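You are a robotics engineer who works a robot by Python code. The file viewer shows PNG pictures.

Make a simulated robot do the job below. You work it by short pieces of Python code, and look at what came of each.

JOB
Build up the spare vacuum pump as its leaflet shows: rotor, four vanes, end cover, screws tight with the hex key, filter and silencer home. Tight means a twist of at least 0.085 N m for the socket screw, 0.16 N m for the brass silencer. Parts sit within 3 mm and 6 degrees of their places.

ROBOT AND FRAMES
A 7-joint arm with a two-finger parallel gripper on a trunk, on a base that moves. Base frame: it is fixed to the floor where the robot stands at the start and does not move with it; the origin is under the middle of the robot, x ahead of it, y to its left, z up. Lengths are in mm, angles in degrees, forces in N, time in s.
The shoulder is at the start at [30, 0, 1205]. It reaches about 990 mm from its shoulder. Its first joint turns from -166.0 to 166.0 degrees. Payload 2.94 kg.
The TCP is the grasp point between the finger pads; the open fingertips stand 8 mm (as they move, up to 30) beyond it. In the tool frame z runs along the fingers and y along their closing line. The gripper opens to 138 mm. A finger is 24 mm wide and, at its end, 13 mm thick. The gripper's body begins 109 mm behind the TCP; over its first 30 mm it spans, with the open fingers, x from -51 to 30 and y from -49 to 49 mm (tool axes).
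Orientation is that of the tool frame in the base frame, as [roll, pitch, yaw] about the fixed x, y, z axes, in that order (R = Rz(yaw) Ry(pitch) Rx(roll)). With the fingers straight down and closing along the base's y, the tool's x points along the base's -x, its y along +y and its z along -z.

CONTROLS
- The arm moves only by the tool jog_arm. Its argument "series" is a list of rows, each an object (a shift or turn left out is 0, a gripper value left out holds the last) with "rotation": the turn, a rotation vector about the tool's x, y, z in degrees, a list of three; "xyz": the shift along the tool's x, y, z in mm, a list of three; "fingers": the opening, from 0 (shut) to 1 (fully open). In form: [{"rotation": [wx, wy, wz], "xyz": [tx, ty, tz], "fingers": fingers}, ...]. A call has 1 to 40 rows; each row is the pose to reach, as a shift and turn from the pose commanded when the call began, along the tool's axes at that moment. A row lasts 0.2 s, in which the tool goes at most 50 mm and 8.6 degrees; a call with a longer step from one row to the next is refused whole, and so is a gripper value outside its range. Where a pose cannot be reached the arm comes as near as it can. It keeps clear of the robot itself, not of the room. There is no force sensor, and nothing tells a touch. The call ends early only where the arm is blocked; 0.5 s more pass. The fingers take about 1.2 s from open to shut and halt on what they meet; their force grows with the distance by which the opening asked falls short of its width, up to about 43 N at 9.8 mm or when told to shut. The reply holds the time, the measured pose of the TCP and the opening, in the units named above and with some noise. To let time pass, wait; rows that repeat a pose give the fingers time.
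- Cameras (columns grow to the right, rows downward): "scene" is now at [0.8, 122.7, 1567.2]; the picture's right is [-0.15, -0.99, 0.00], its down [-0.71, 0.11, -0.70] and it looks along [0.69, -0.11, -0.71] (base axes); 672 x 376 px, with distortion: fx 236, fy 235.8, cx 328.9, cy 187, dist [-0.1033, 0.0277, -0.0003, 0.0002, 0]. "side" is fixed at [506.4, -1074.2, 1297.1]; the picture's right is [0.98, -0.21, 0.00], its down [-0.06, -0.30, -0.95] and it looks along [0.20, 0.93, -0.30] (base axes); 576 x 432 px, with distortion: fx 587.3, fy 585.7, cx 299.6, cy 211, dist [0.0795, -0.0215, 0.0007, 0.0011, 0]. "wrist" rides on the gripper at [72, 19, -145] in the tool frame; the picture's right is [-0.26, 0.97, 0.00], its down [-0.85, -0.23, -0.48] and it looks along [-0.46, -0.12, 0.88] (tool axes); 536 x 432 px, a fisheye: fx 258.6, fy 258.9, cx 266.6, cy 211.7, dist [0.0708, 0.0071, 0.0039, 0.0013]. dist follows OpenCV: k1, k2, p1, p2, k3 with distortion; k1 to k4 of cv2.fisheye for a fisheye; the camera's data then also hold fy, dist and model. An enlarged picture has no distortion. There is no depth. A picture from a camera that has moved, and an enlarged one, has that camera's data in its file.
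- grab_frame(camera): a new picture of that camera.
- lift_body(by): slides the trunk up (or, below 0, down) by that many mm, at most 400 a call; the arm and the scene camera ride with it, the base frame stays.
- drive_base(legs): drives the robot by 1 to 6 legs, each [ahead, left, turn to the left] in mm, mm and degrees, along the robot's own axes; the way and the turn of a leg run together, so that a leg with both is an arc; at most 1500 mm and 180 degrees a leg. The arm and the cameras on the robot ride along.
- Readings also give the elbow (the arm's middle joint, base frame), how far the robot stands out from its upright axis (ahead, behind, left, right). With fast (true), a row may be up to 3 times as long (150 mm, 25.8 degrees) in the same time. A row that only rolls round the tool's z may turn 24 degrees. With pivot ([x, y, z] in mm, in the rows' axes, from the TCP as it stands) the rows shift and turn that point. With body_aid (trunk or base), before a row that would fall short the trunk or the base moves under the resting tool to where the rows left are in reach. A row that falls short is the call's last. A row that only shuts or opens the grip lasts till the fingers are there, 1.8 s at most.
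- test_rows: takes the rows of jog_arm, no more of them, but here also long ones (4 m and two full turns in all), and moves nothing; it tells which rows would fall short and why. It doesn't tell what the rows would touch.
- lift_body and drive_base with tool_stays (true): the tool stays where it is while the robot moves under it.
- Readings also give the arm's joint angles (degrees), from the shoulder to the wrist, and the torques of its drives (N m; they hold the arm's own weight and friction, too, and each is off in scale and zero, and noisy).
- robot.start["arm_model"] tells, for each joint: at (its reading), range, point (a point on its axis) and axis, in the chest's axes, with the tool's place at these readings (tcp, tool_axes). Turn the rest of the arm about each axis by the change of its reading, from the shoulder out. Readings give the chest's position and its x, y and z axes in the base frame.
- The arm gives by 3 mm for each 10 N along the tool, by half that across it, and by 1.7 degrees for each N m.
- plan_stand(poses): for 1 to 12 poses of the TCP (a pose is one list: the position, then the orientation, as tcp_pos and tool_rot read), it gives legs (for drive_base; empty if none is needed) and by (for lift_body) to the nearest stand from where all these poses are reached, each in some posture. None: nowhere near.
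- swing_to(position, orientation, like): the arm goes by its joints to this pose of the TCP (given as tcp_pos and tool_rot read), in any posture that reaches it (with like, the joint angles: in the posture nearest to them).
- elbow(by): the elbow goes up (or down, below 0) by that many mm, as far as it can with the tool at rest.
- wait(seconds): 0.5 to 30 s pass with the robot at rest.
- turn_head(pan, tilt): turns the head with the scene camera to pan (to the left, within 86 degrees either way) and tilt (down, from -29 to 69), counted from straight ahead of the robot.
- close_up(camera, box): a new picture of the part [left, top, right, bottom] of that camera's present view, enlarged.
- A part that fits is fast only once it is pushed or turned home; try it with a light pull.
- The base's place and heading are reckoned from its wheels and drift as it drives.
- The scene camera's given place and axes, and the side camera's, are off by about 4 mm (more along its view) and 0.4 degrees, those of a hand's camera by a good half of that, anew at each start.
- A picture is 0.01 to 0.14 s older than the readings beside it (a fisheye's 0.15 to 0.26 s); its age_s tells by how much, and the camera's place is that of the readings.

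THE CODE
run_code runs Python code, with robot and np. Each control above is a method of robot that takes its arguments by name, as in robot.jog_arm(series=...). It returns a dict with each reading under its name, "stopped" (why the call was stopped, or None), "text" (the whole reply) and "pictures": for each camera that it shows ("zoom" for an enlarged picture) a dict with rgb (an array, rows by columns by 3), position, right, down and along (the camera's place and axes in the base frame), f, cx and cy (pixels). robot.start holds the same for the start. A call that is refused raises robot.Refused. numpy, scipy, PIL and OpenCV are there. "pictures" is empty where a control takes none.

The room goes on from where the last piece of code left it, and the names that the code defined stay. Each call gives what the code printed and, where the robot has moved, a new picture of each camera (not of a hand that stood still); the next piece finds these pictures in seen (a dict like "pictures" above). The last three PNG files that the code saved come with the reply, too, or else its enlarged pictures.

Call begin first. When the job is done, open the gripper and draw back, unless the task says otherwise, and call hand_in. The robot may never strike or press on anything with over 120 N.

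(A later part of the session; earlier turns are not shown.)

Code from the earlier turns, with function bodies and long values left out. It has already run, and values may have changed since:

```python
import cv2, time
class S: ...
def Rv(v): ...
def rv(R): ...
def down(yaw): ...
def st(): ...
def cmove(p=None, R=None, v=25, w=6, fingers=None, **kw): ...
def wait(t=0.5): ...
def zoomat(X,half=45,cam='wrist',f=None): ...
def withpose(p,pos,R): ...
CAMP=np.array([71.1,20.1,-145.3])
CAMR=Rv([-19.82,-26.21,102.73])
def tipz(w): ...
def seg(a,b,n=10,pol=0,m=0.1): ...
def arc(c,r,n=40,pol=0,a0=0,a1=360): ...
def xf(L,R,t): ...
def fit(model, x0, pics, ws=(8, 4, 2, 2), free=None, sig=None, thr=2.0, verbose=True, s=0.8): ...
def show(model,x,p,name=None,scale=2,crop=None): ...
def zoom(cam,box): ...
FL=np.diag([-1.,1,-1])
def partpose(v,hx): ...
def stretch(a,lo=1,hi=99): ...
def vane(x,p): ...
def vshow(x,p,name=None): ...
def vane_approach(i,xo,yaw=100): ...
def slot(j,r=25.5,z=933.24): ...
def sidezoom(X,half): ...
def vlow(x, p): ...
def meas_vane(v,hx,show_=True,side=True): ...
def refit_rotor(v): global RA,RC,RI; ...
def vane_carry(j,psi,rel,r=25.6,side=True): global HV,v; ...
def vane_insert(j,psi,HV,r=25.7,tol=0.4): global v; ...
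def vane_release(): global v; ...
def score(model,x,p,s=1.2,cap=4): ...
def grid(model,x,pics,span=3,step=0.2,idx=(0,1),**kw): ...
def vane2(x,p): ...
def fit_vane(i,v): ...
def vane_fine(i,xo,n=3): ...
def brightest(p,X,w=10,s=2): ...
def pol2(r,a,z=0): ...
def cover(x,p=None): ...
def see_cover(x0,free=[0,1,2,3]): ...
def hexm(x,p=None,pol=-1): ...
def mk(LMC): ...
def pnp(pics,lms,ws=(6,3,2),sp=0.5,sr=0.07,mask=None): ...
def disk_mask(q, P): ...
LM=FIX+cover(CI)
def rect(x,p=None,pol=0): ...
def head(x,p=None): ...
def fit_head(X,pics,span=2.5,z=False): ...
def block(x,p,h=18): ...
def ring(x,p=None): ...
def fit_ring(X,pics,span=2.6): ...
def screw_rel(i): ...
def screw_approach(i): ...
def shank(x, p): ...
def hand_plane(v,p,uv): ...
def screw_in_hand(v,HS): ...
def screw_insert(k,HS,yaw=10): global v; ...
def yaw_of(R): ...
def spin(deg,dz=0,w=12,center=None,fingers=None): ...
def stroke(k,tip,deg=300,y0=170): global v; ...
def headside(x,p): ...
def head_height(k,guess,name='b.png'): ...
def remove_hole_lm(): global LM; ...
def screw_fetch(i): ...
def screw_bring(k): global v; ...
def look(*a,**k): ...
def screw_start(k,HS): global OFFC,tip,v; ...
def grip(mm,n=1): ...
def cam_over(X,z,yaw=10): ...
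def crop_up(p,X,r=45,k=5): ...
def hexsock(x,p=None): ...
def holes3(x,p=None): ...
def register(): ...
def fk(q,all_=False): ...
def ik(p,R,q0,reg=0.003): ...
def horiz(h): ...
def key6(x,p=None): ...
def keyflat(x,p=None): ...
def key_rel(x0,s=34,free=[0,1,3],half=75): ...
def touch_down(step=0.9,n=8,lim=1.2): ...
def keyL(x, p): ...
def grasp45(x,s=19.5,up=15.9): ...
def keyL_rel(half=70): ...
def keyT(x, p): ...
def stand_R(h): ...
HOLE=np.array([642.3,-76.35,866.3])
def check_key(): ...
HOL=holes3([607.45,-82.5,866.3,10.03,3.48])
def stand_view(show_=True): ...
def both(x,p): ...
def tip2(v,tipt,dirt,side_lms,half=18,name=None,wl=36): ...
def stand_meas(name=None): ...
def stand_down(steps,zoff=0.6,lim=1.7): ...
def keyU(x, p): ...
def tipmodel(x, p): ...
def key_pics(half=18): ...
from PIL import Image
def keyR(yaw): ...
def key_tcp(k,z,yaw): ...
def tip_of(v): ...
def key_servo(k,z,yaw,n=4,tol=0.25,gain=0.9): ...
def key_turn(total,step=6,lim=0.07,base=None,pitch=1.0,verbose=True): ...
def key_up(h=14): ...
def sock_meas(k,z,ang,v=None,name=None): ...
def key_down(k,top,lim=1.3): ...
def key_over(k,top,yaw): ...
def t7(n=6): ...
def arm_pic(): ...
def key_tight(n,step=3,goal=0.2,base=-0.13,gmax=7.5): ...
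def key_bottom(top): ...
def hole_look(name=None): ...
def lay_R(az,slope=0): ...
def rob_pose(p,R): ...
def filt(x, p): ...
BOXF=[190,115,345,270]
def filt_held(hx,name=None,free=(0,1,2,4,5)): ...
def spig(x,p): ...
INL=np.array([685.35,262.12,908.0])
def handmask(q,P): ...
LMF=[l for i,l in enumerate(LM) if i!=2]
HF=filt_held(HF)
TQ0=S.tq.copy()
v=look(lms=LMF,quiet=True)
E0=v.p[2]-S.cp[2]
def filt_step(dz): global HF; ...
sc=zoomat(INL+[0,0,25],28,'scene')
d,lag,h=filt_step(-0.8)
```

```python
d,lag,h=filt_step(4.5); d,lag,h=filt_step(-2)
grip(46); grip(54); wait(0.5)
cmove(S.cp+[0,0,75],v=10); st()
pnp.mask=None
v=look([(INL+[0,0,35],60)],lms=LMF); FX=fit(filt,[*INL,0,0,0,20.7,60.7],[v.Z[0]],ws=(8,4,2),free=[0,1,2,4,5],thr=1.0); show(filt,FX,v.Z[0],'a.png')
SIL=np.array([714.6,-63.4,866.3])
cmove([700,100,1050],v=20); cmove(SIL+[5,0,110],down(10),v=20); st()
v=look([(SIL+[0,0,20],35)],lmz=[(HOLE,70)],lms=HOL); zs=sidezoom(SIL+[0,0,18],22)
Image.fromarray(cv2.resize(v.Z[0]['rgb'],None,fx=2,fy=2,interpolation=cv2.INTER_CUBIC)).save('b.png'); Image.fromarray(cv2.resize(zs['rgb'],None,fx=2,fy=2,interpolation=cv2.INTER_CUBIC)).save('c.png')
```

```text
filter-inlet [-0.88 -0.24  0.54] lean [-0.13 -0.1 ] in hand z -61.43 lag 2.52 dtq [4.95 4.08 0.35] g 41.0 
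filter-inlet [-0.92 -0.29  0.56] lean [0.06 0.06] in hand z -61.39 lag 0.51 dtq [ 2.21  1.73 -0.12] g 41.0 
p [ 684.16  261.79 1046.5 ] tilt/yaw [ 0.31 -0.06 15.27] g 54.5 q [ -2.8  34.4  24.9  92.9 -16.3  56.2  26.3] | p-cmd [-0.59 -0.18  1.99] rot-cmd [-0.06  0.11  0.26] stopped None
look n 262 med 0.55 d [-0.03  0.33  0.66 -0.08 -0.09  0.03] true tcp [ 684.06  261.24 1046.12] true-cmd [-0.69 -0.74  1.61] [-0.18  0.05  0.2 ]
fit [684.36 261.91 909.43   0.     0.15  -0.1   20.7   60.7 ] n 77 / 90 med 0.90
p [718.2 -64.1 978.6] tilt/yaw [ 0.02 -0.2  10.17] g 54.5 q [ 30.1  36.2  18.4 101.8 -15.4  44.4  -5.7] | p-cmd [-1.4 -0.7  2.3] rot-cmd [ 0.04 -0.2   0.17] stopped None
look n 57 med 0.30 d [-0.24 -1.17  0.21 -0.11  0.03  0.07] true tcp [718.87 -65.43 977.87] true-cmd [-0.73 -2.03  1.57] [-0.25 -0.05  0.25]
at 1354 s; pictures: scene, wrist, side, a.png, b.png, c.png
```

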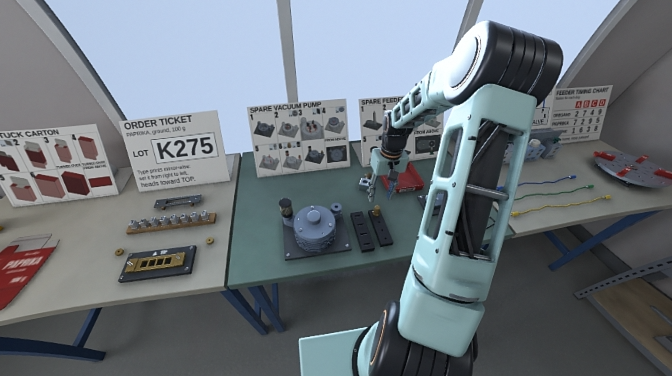

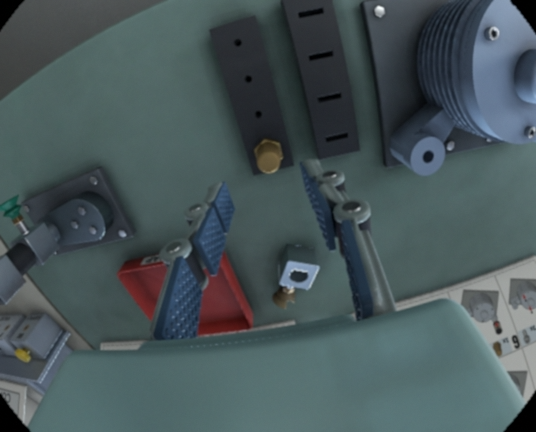

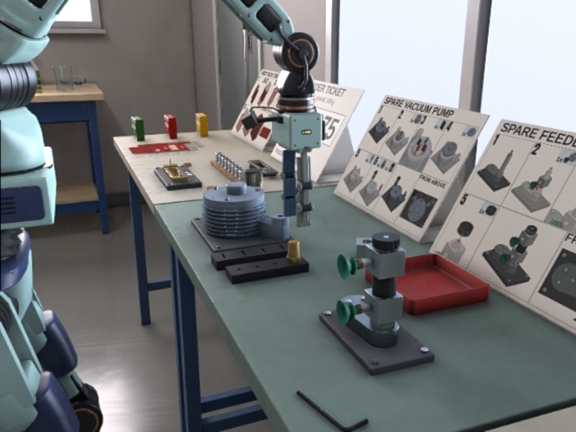

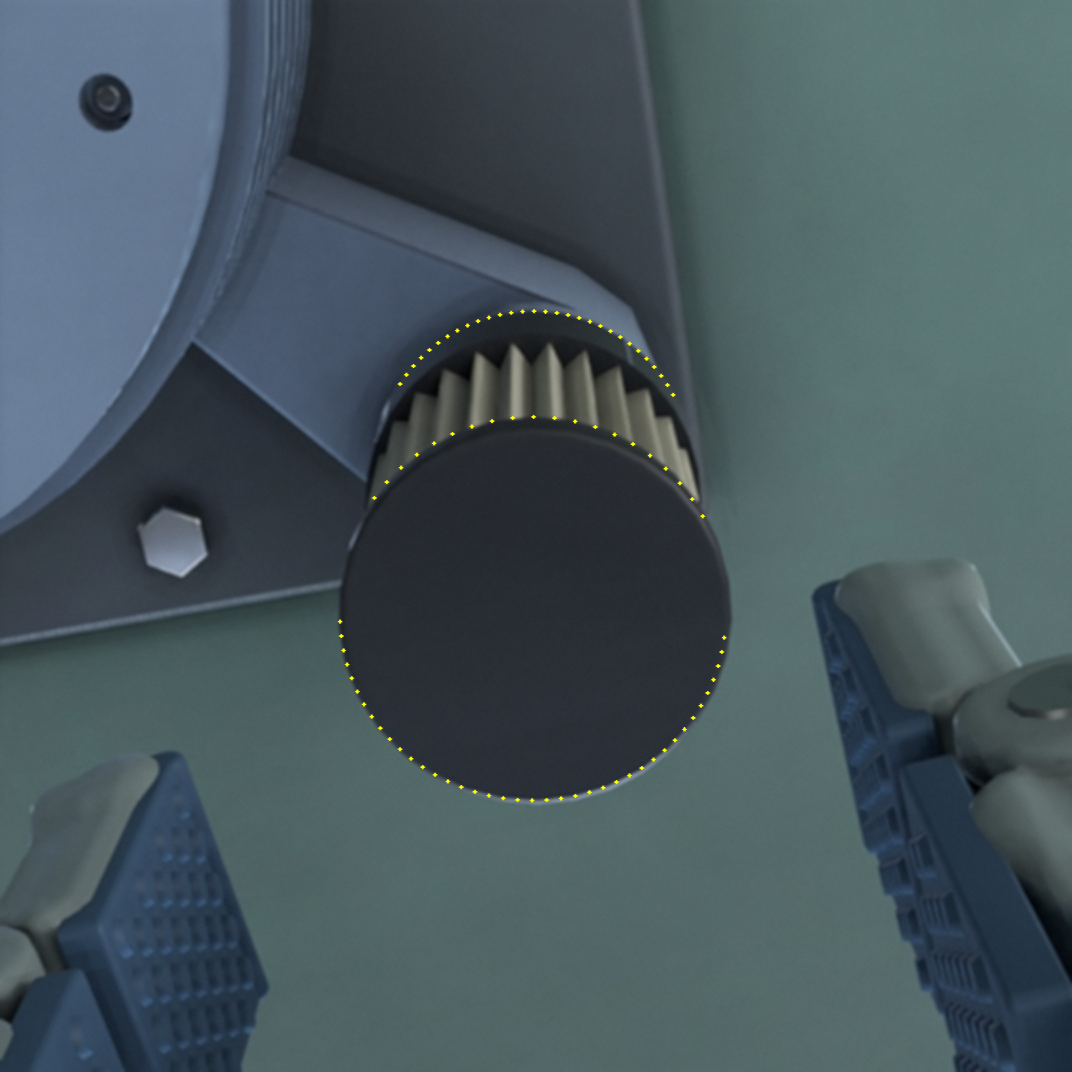

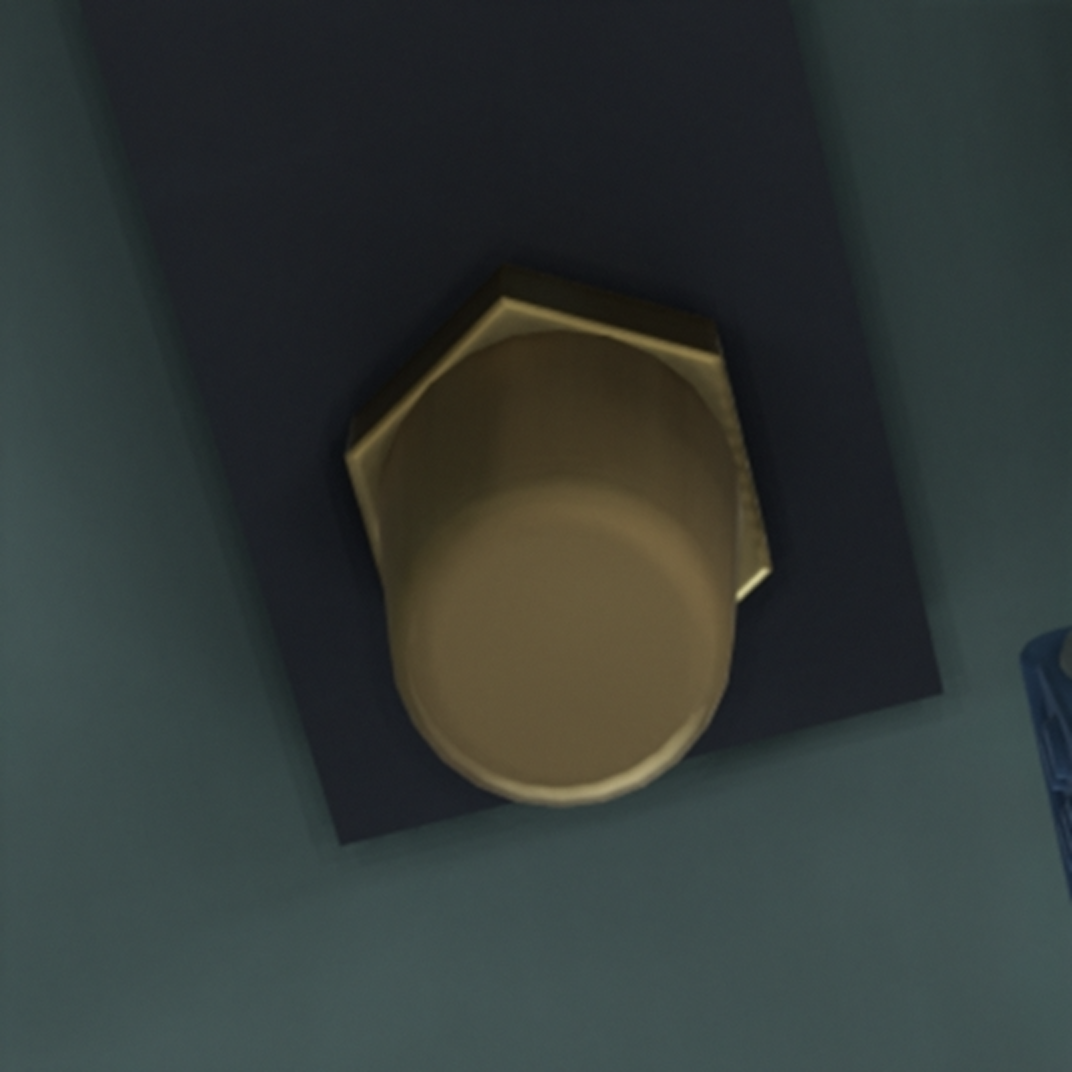

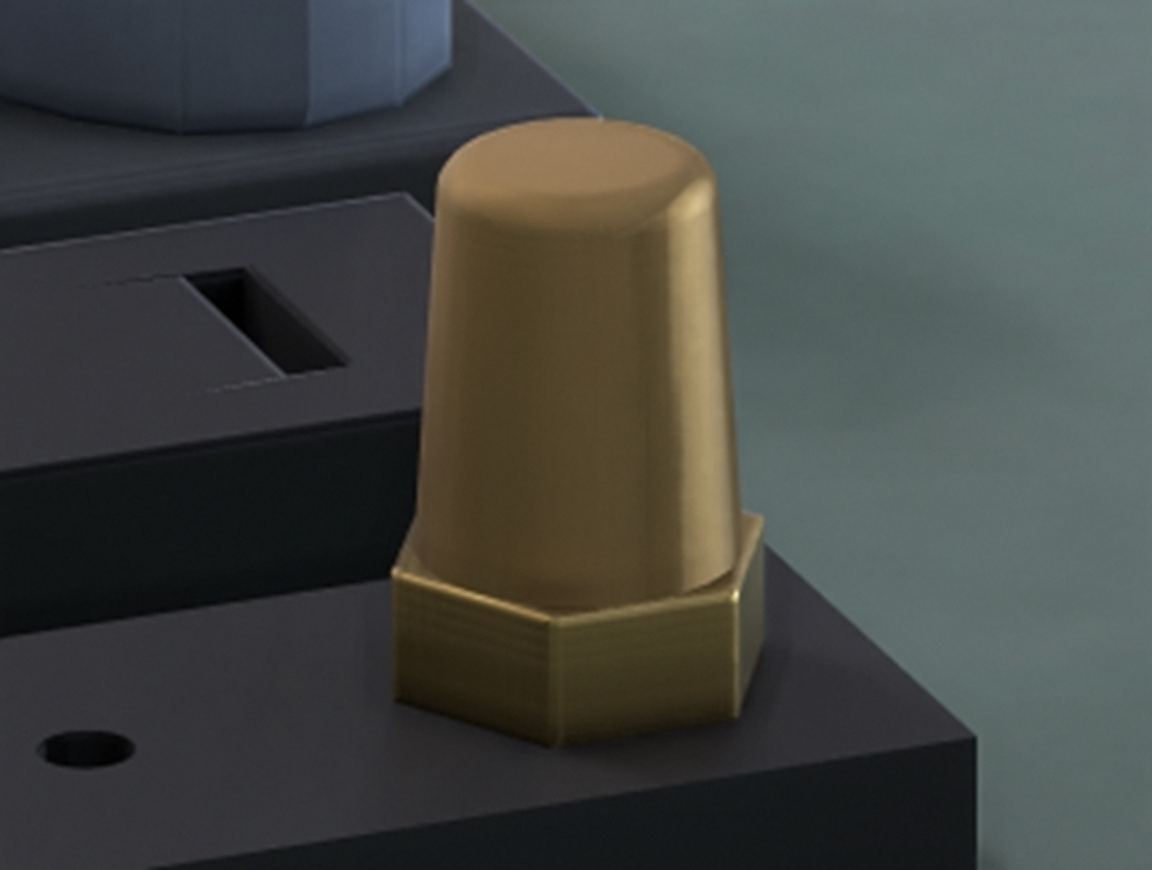

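```python
def silm(x,p):  # base of the hexagon xyz, vertex angle, lean x,y, hex r, hex height, top r, height
    R=Rv([x[4],x[5],0]); t=np.array(x[:3]); c=R.T@(np.array(p['position'])-t); a=np.degrees(np.arctan2(c[1],c[0])); L=[]
    a0=silm.a0 if silm.a0 is not None else x[3]
    side=np.linalg.norm(c)>600
    for j in range(6):
        m=(a0+60*j+30-a+180)%360-180; u,w=pol2(x[6],x[3]+60*j,0),pol2(x[6],x[3]+60*j+60,0)
        if abs(m)<silm.vis:
            L.append(seg(u+[0,0,x[7]],w+[0,0,x[7]],10,0,0.08))
            if abs(m)<70: L.append(seg(u,w,10,0,0.08))
    L.append(arc([0,0,x[9]-(0.3 if side else 1.6)],x[8]-(1.6 if side else 0.1),24,0,a+115,a+245))
    if side:
        n=pol2(1,a+90,0)
        for s in (1,-1): L.append(seg(s*n*silm.rb+[0,0,x[7]],s*n*x[8]+[0,0,x[9]-2.5],12,0,0.2))
    return xf(L,R,t)
silm.a0=None; silm.vis=100; silm.rb=12.0
x0=[714.6,-63.4,866.3,9,0,0,14.2,10,10.2,38]
silm.a0=9
XS=fit(silm,x0,[v.Z[0],zs],ws=(14,8,4,3),free=[0,1,3,6,7,8,9],thr=1.0)
show(silm,XS,v.Z[0],'a.png'); show(silm,XS,zs,'b.png')
```

```text
fit [714.74 -63.31 866.3   10.65   0.     0.    14.62   9.73  10.28  39.61] n 147 / 182 med 0.90
at 1354 s; pictures: a.png, b.png
```

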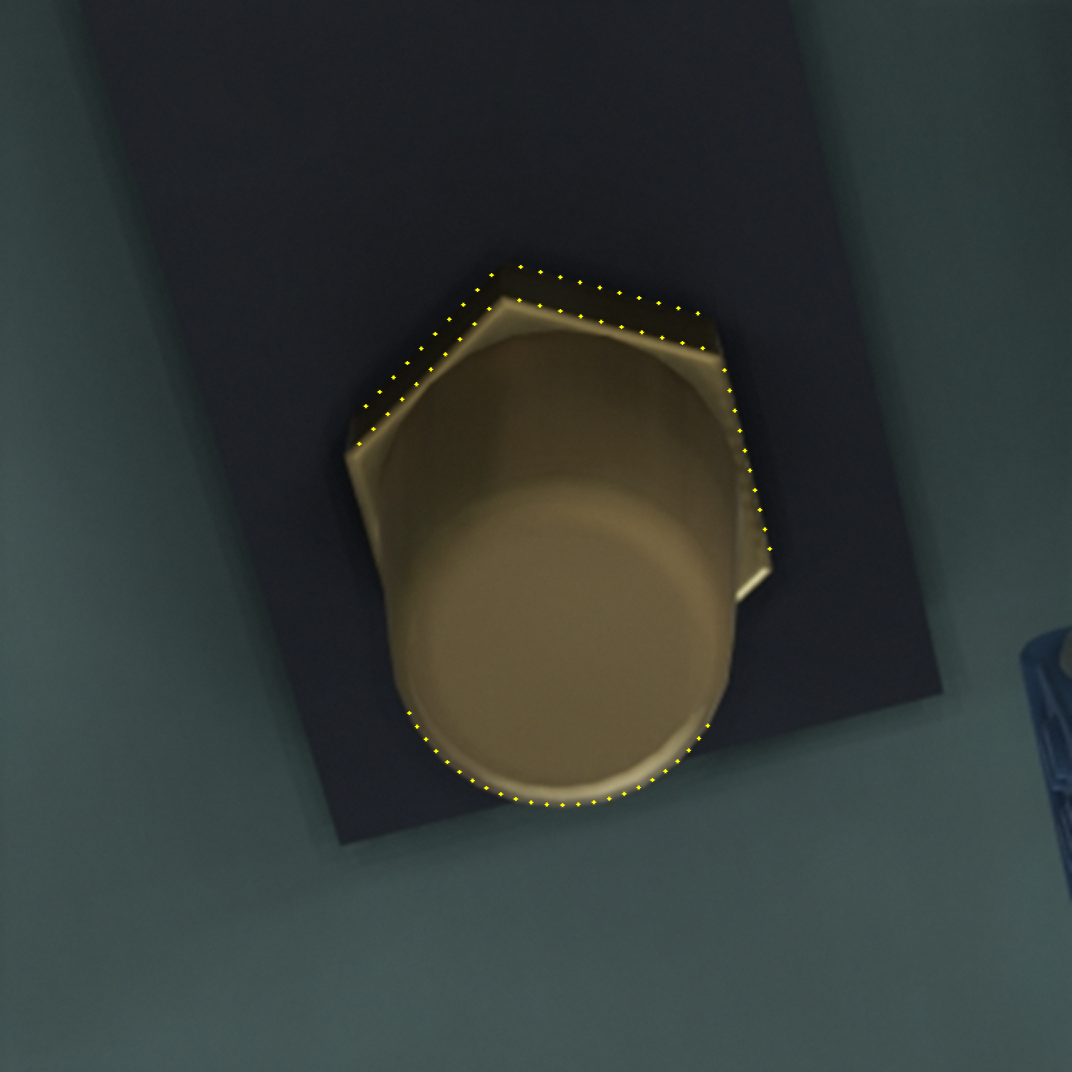

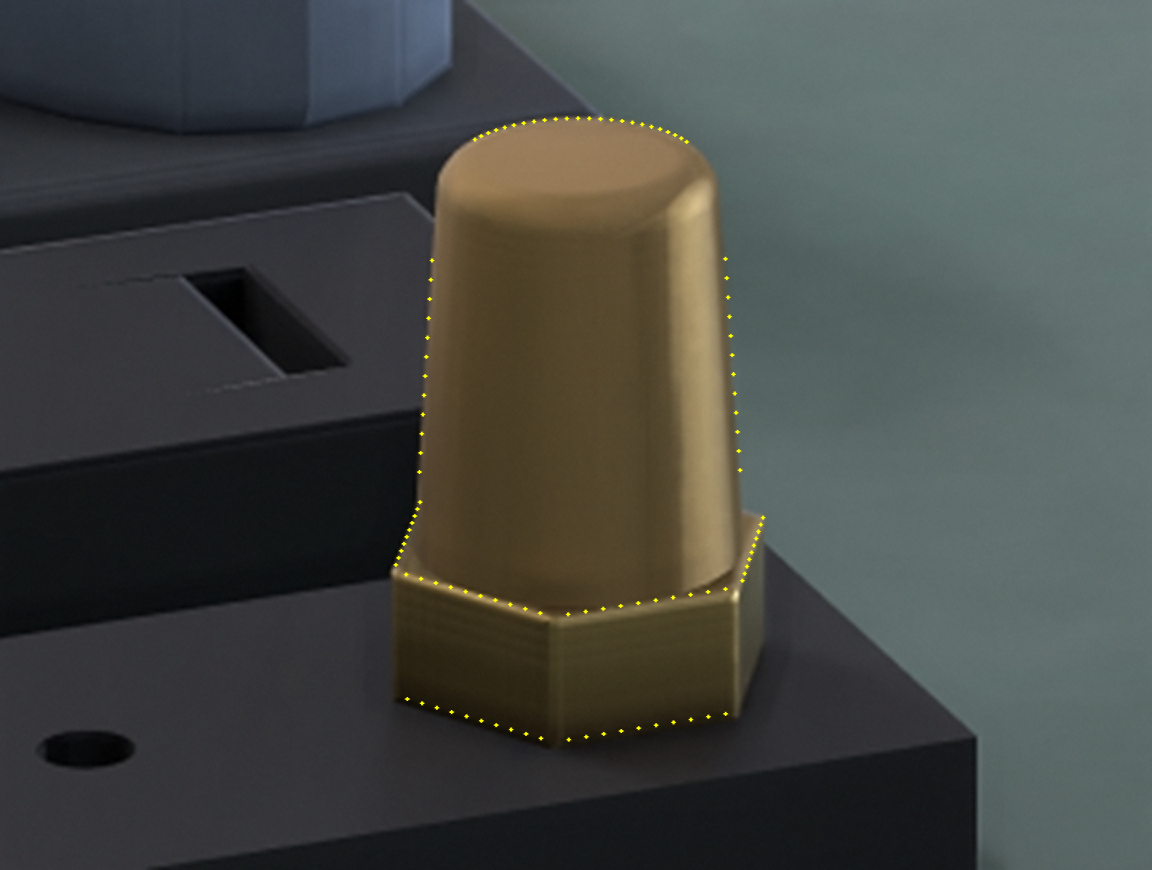

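```python
grip(36)
RSIL=down(10.4); PS=np.array([XS[0],XS[1],866.3+2.0+tipz(25.3)])
def sil_look(guess,lmz,lms,free=(0,1,3),name=None,half=38):
    v=look([(guess[:3]+[0,0,18],half)],lmz=lmz,lms=lms,quiet=True); silm.a0=guess[3]
    x=fit(silm,guess,[v.Z[0]],ws=(8,4,3),free=list(free),thr=1.0,verbose=False)
    if name: show(silm,x,v.Z[0],name)
    return v,x
cmove(S.cp+(PS+[0,0,42]-v.p),RSIL,v=10)
v,x=sil_look(XS,[(HOLE,70)],HOL); print(x[:4],v.p-PS)
cmove(S.cp+(np.array([x[0],x[1],PS[2]+12])-v.p),v=6)
v,x=sil_look(XS,[(HOLE,70)],HOL); print(x[:4],v.p-PS)
cmove(S.cp+(np.array([x[0],x[1],PS[2]+1])-v.p),v=4)
v,x=sil_look(XS,[(HOLE,70)],HOL,name='a.png',half=55); print(x[:4],v.p-PS,'yaw',yaw_of(v.R),'tilt',rv(v.R@RSIL.T))
zs=sidezoom(SIL+[0,0,22],30); Image.fromarray(cv2.resize(zs['rgb'],None,fx=2,fy=2,interpolation=cv2.INTER_CUBIC)).save('b.png')
```

```text
[714.84 -63.25 866.3    9.69] [-0.29 -2.09 40.55]
Traceback (most recent call last):
  File "code150", line 11, in <module>
    v,x=sil_look(XS,[(HOLE,70)],HOL); print(x[:4],v.p-PS)
        ~~~~~~~~^^^^^^^^^^^^^^^^^^^^
  File "code150", line 5, in sil_look
    x=fit(silm,guess,[v.Z[0]],ws=(8,4,3),free=list(free),thr=1.0,verbose=False)
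  File "code20", line 27, in fit
    sol=least_squares(res,x[free],max_nfev=30); x[free]=sol.x
  File "code20", line 24, in res
    uv=proj(p,cat(model(xx,p))[0]); out.append(rob(((uv-e)*nr).sum(1)[ok],max(0.4,w/5)))
                                                     ~~^~
ValueError: operands could not be broadcast together with shapes (74,2) (84,2)
at 1358 s; pictures: scene, wrist, side, 3870_zoom.png, 3874_zoom.png, 3875_zoom.png
```

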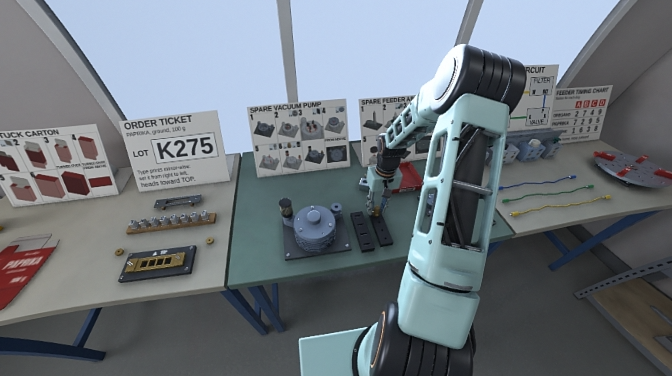

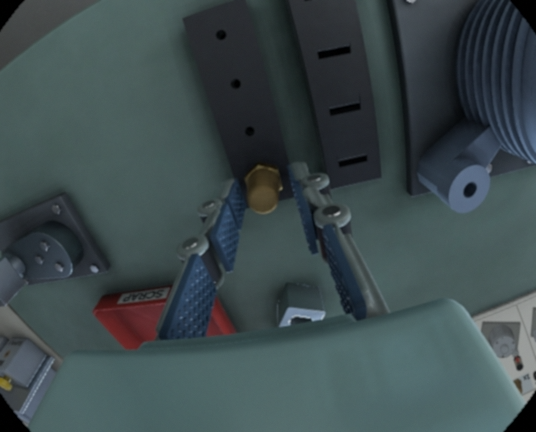

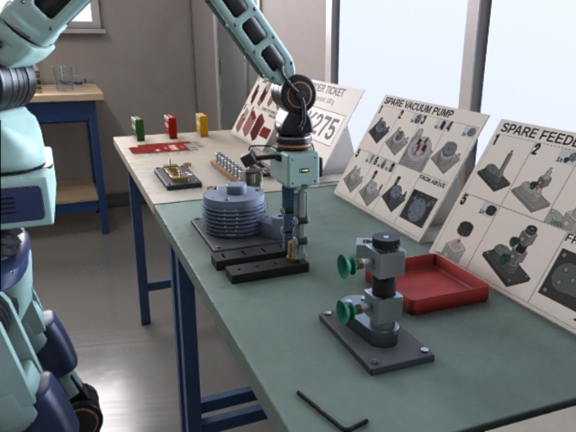

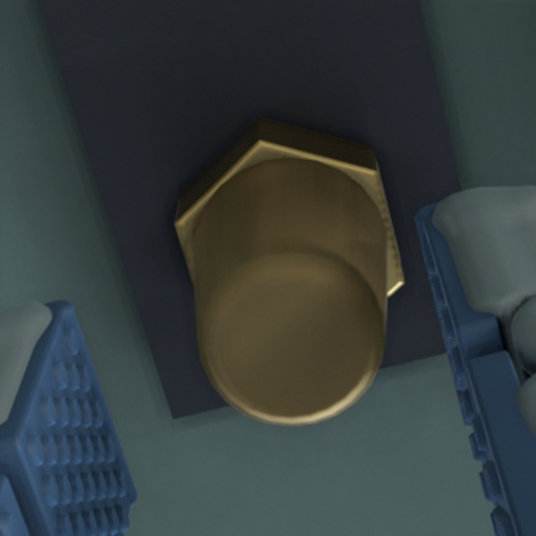

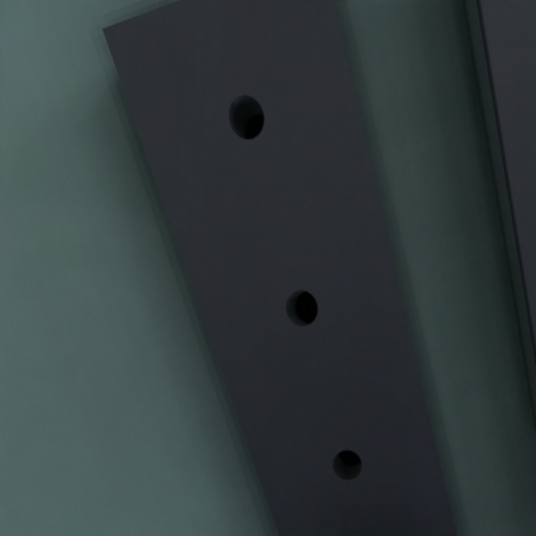

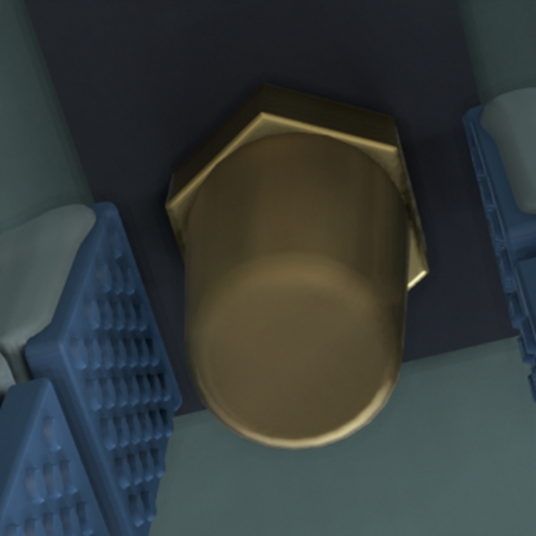

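```python
def silm(x,p):  # base of the hexagon xyz, vertex angle, lean x,y, hex r, hex height, top r, height
    R=Rv([x[4],x[5],0]); t=np.array(x[:3]); g=silm.g; c=np.array(p['position'])-np.array(g[:3]); a=np.degrees(np.arctan2(c[1],c[0])); L=[]
    side=np.linalg.norm(c)>600
    for j in range(6):
        m=(g[3]+60*j+30-a+180)%360-180; u,w=pol2(x[6],x[3]+60*j,0),pol2(x[6],x[3]+60*j+60,0)
        if abs(m)<silm.vis:
            L.append(seg(u+[0,0,x[7]],w+[0,0,x[7]],10,0,0.08))
            if abs(m)<70: L.append(seg(u,w,10,0,0.08))
    L.append(arc([0,0,x[9]-(0.3 if side else 1.6)],x[8]-(1.6 if side else 0.1),24,0,a+115,a+245))
    if side:
        n=pol2(1,a+90,0)
        for s in (1,-1): L.append(seg(s*n*silm.rb+[0,0,x[7]],s*n*x[8]+[0,0,x[9]-2.5],12,0,0.2))
    return xf(L,R,t)
silm.vis=100; silm.rb=11.8; silm.g=XS.copy()
def sil_look(guess,lmz,lms,free=(0,1,3),name=None,half=38):
    v=look([(guess[:3]+[0,0,18],half)],lmz=lmz,lms=lms,quiet=True); silm.g=np.array(guess)
    x=fit(silm,guess,[v.Z[0]],ws=(8,4,3),free=list(free),thr=1.0,verbose=False)
    if name: show(silm,x,v.Z[0],name)
    return v,x
v,x=sil_look(XS,[(HOLE,70)],HOL); print(x[:4],v.p-PS)
cmove(S.cp+(np.array([x[0],x[1],PS[2]+1])-v.p),v=4)
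v,x=sil_look(XS,[(HOLE,70)],HOL,name='a.png',half=55); print(x[:4],v.p-PS,'yaw',yaw_of(v.R),'tilt',rv(v.R@RSIL.T))
zs=sidezoom(SIL+[0,0,22],30); Image.fromarray(cv2.resize(zs['rgb'],None,fx=2,fy=2,interpolation=cv2.INTER_CUBIC)).save('b.png')
```

```text
[714.55 -62.4  866.3    8.8 ] [ 0.64  4.95 11.74]
[714.68 -63.19 866.3   10.04] [-0.03 -1.6   0.75] yaw 10.279290295836521 tilt [-0.23 -0.12 -0.12]
at 1360 s; pictures: scene, wrist, side, a.png, b.png
```

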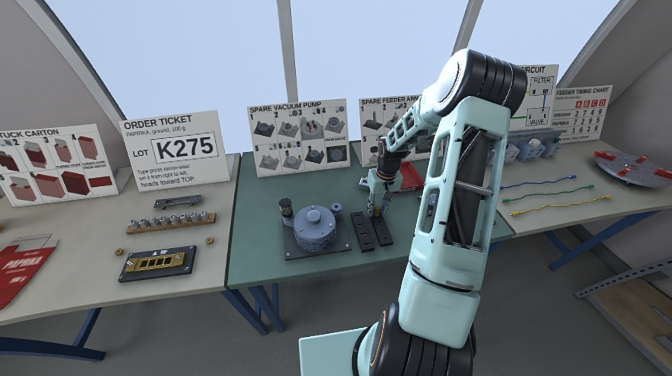

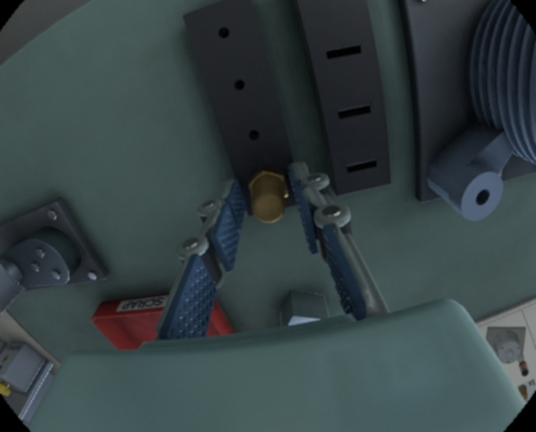

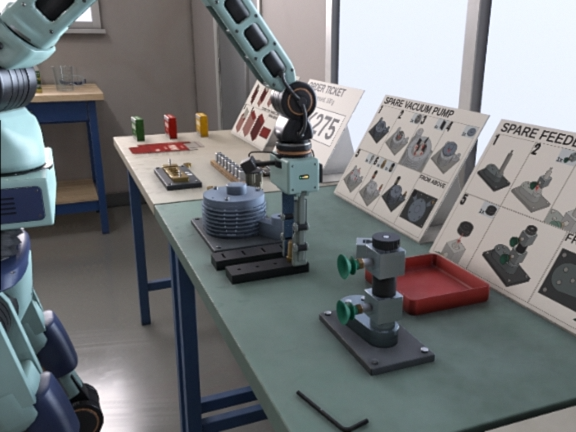

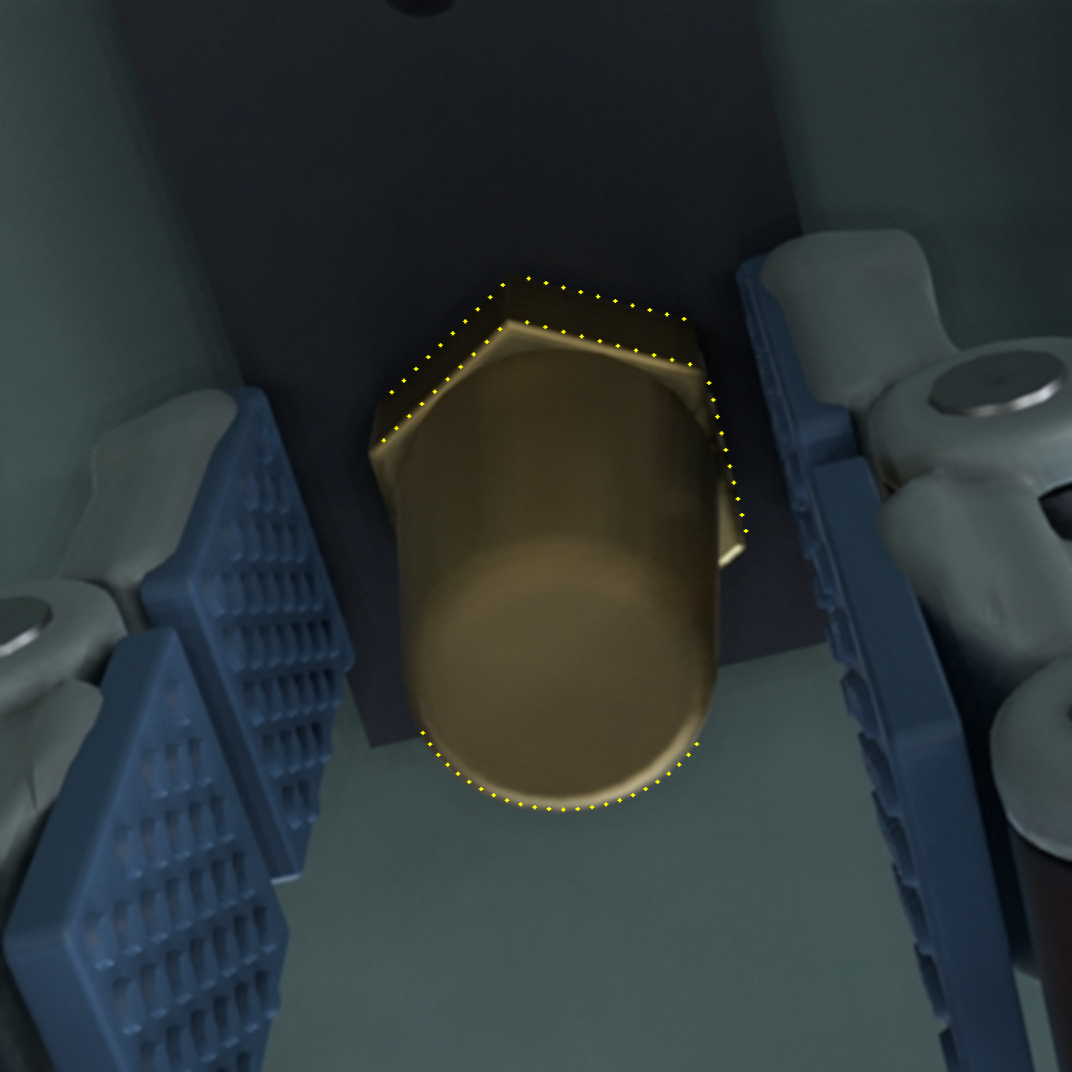

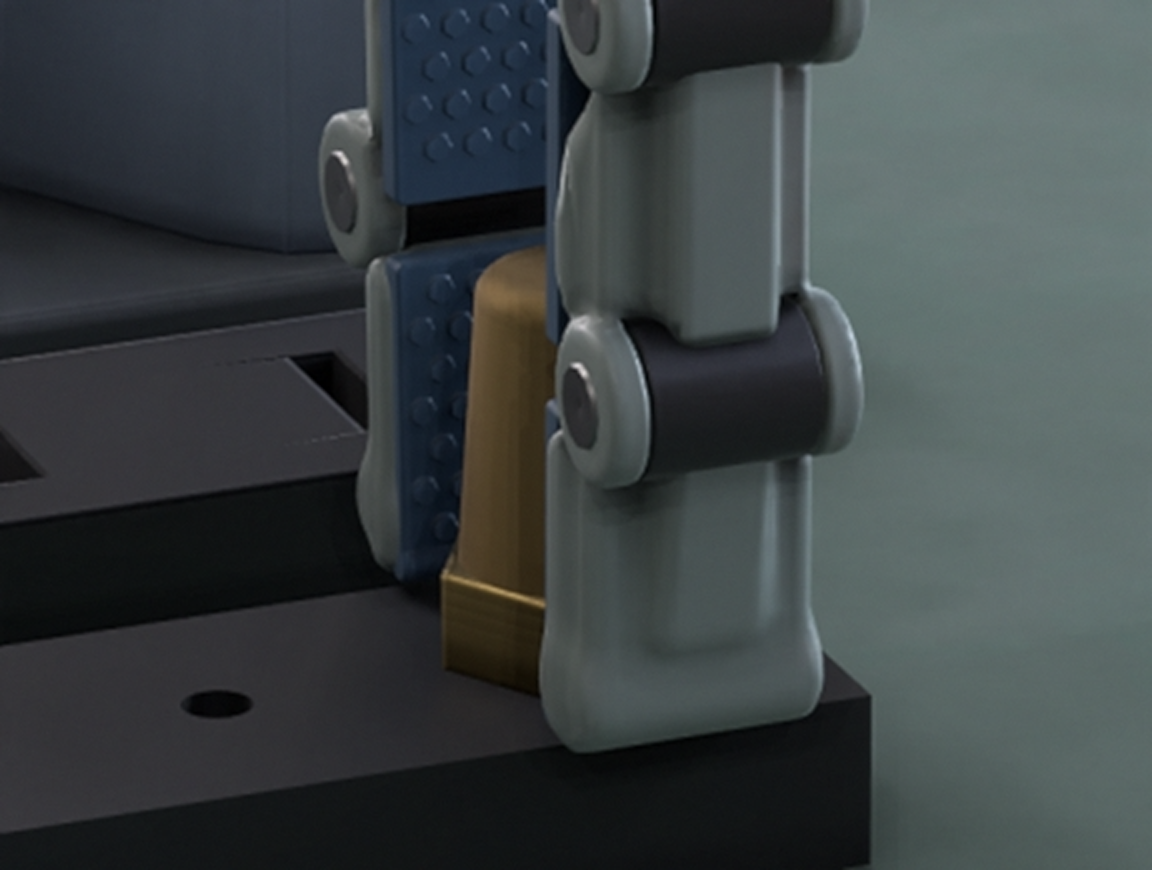

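```python
cmove(S.cp+[0,1.1,-0.6],v=2)
v,x=sil_look(XS,[(HOLE,70)],HOL,half=55); print(x[:4],v.p-PS)
grip(29); grip(12); wait(0.5); print('g',S.g)
v,x=sil_look(XS,[(HOLE,70)],HOL,half=55,free=(0,1,3,4,5)); print(x[:6],v.p-PS)
HS=np.array([*((v.R@FL).T@(x[:3]-v.p)),x[3]-yaw_of(v.R),0,0,*XS[6:]]); print('HS',HS)
wait(0.5); t0=S.tq.copy()
for dz in (3,5,10,14):
    cmove(S.cp+[0,0,dz],v=3); print(S.p[2]-S.cp[2],(S.tq-t0)[[1,3]],S.g)
BOXS=[205,125,325,245]
def sil_held(hx,name=None,free=(0,1,2,3,4,5),sig=(1,1,1,2,2,2)):
    z=zoom('wrist',BOXS); F=np.diag([-1.,1,-1]); p=withpose(z,F@CAMP,F@CAMR); silm.g=np.array(hx); vis=silm.vis; silm.vis=70
    x=fit(silm,hx,[p],ws=(8,4,2),free=list(free),sig=list(sig)[:len(free)],thr=1.0,verbose=False)
    if name: show(silm,x,p,name)
    silm.vis=vis; return x
wait(0.5); print(sil_held(HS,'a.png'))
zs=sidezoom(SIL+[0,0,32],24); Image.fromarray(cv2.resize(zs['rgb'],None,fx=2,fy=2,interpolation=cv2.INTER_CUBIC)).save('b.png')
```

```text
[714.68 -63.18 866.3   10.1 ] [-0.   -1.5   0.82]
g 29.0
[714.78 -62.95 866.3   11.3   -0.95  -0.36] [0.87 2.2  0.44]
HS [ -1.18  -1.75 -32.17   0.64   0.     0.    14.62   9.73  10.28  39.61]
-1.6712934937751243 [-0.94 -0.01] 29.0
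-1.271293493775147 [ 0.39 -0.38] 29.0
0.4287065062248985 [ 0.67 -0.7 ] 29.0
1.728706506224853 [ 0.57 -0.95] 29.0
[  0.48  -0.49 -35.44  -0.81   1.93   0.37  14.62   9.73  10.28  39.61]
at 1368 s; pictures: scene, wrist, side, a.png, b.png
```

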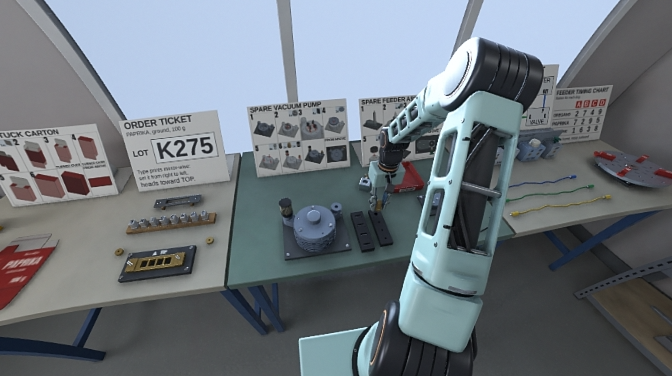

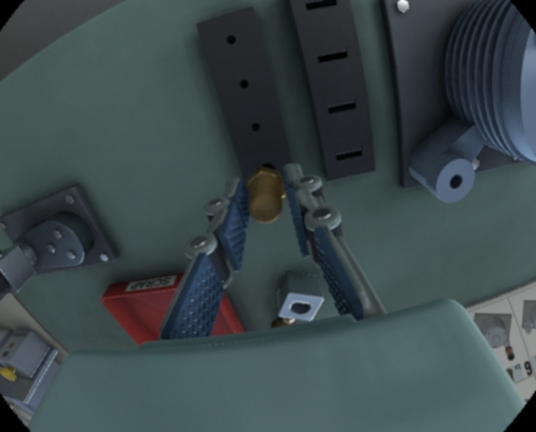

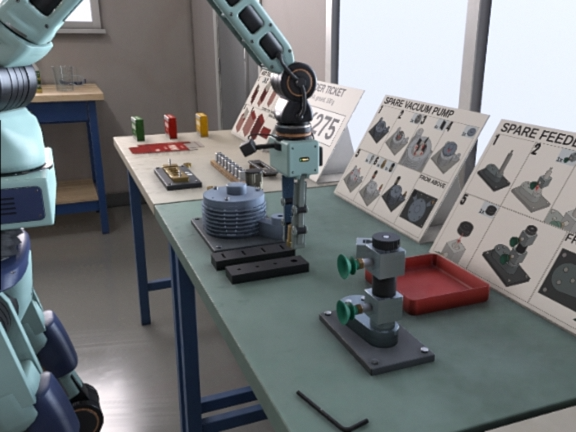

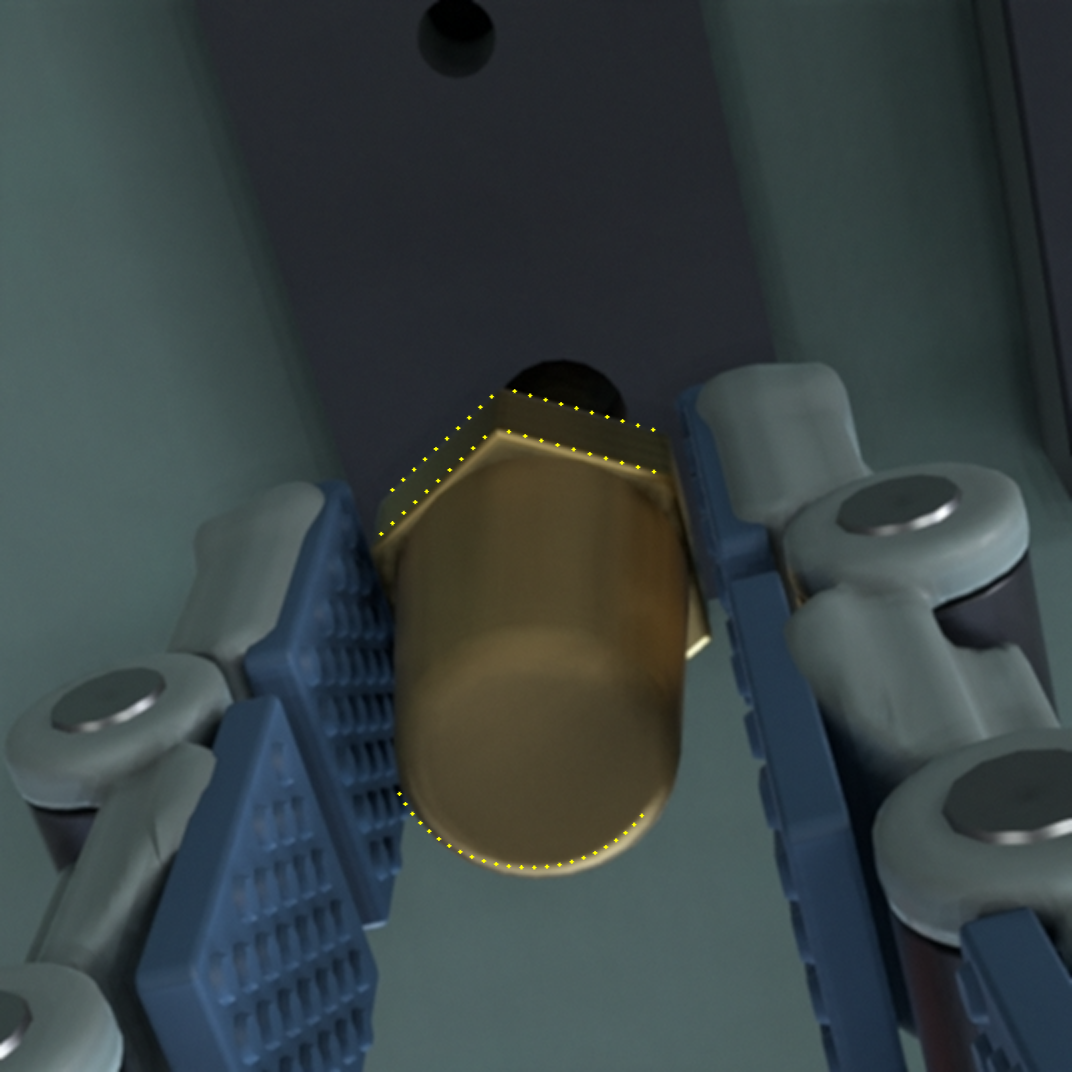

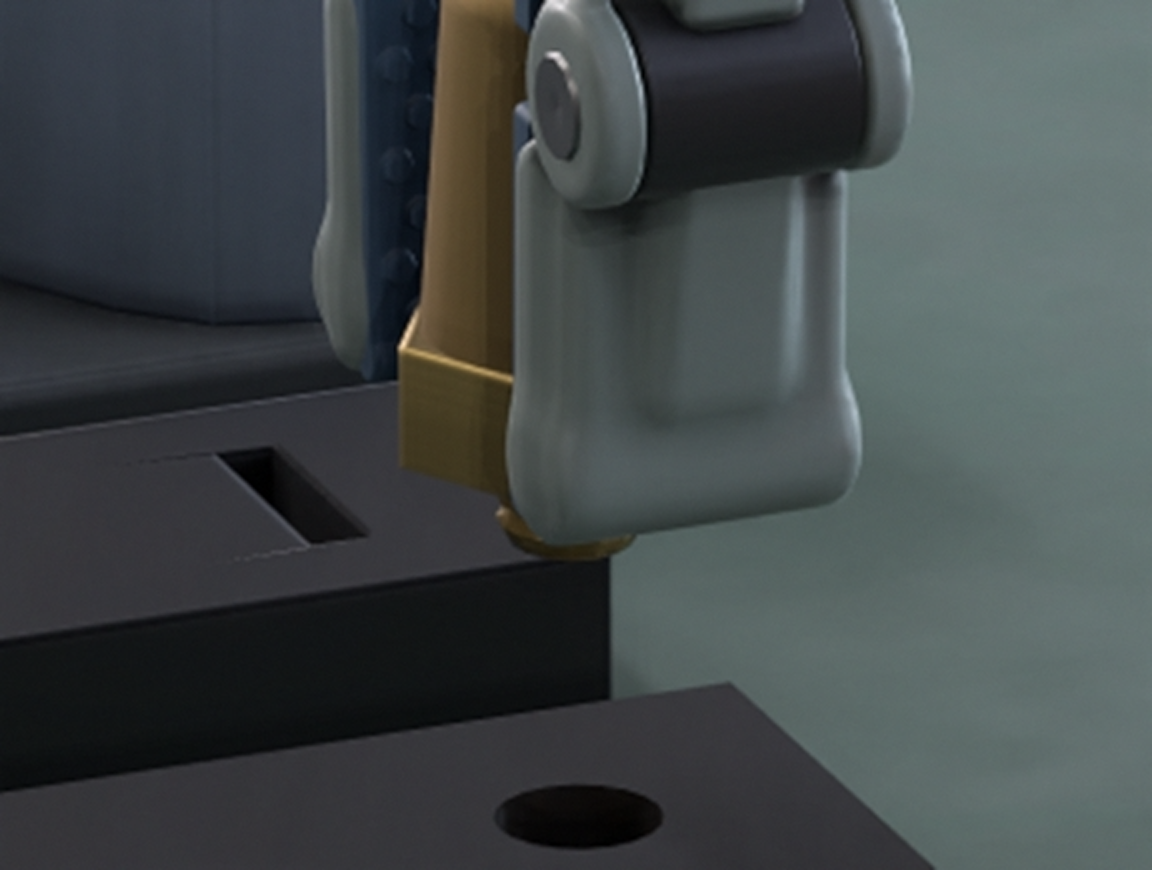

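```python
OUT=np.array([715.68,87.03,908.2])
cmove(S.cp+[0,0,60],v=12)
cmove([OUT[0]+4,OUT[1]-4,OUT[2]+32+45],down(80),v=15,w=6); st()
POLY=np.array([(120,432),(150,330),(180,240),(200,200),(236,172),(246,165),(268,160),(288,160),(305,162),(326,178),(346,210),(385,310),(460,295),(536,400),(536,432)],np.float32)
pnp.mask=handmask
LMO=[l for i,l in enumerate(LM) if i not in (0,1,2)]
v=look([(S.p+[0,0,-15],55)],lms=LMO)
zs=sidezoom(S.p+[0,0,-22],22); Image.fromarray(cv2.resize(zs['rgb'],None,fx=2,fy=2,interpolation=cv2.INTER_CUBIC)).save('b.png')
Image.fromarray(cv2.resize(v.Z[0]['rgb'],None,fx=2,fy=2,interpolation=cv2.INTER_CUBIC)).save('a.png')
```

```text
p [718.42  84.11 986.1 ] tilt/yaw [ 0.01  0.15 79.87] g 29.0 q [ 25.7  39.5  35.6 100.9 -29.1  49.3 -48.1] | p-cmd [-1.26  1.08  0.9 ] rot-cmd [-0.08  0.12 -0.13] stopped None
look n 151 med 0.66 d [ 0.41 -1.1   0.05 -0.08 -0.05 -0.06] true tcp [719.2   82.26 986.36] true-cmd [-0.48 -0.77  1.16] [-0.04  0.14 -0.12]
at 1373 s; pictures: scene, wrist, side, b.png, a.png
```

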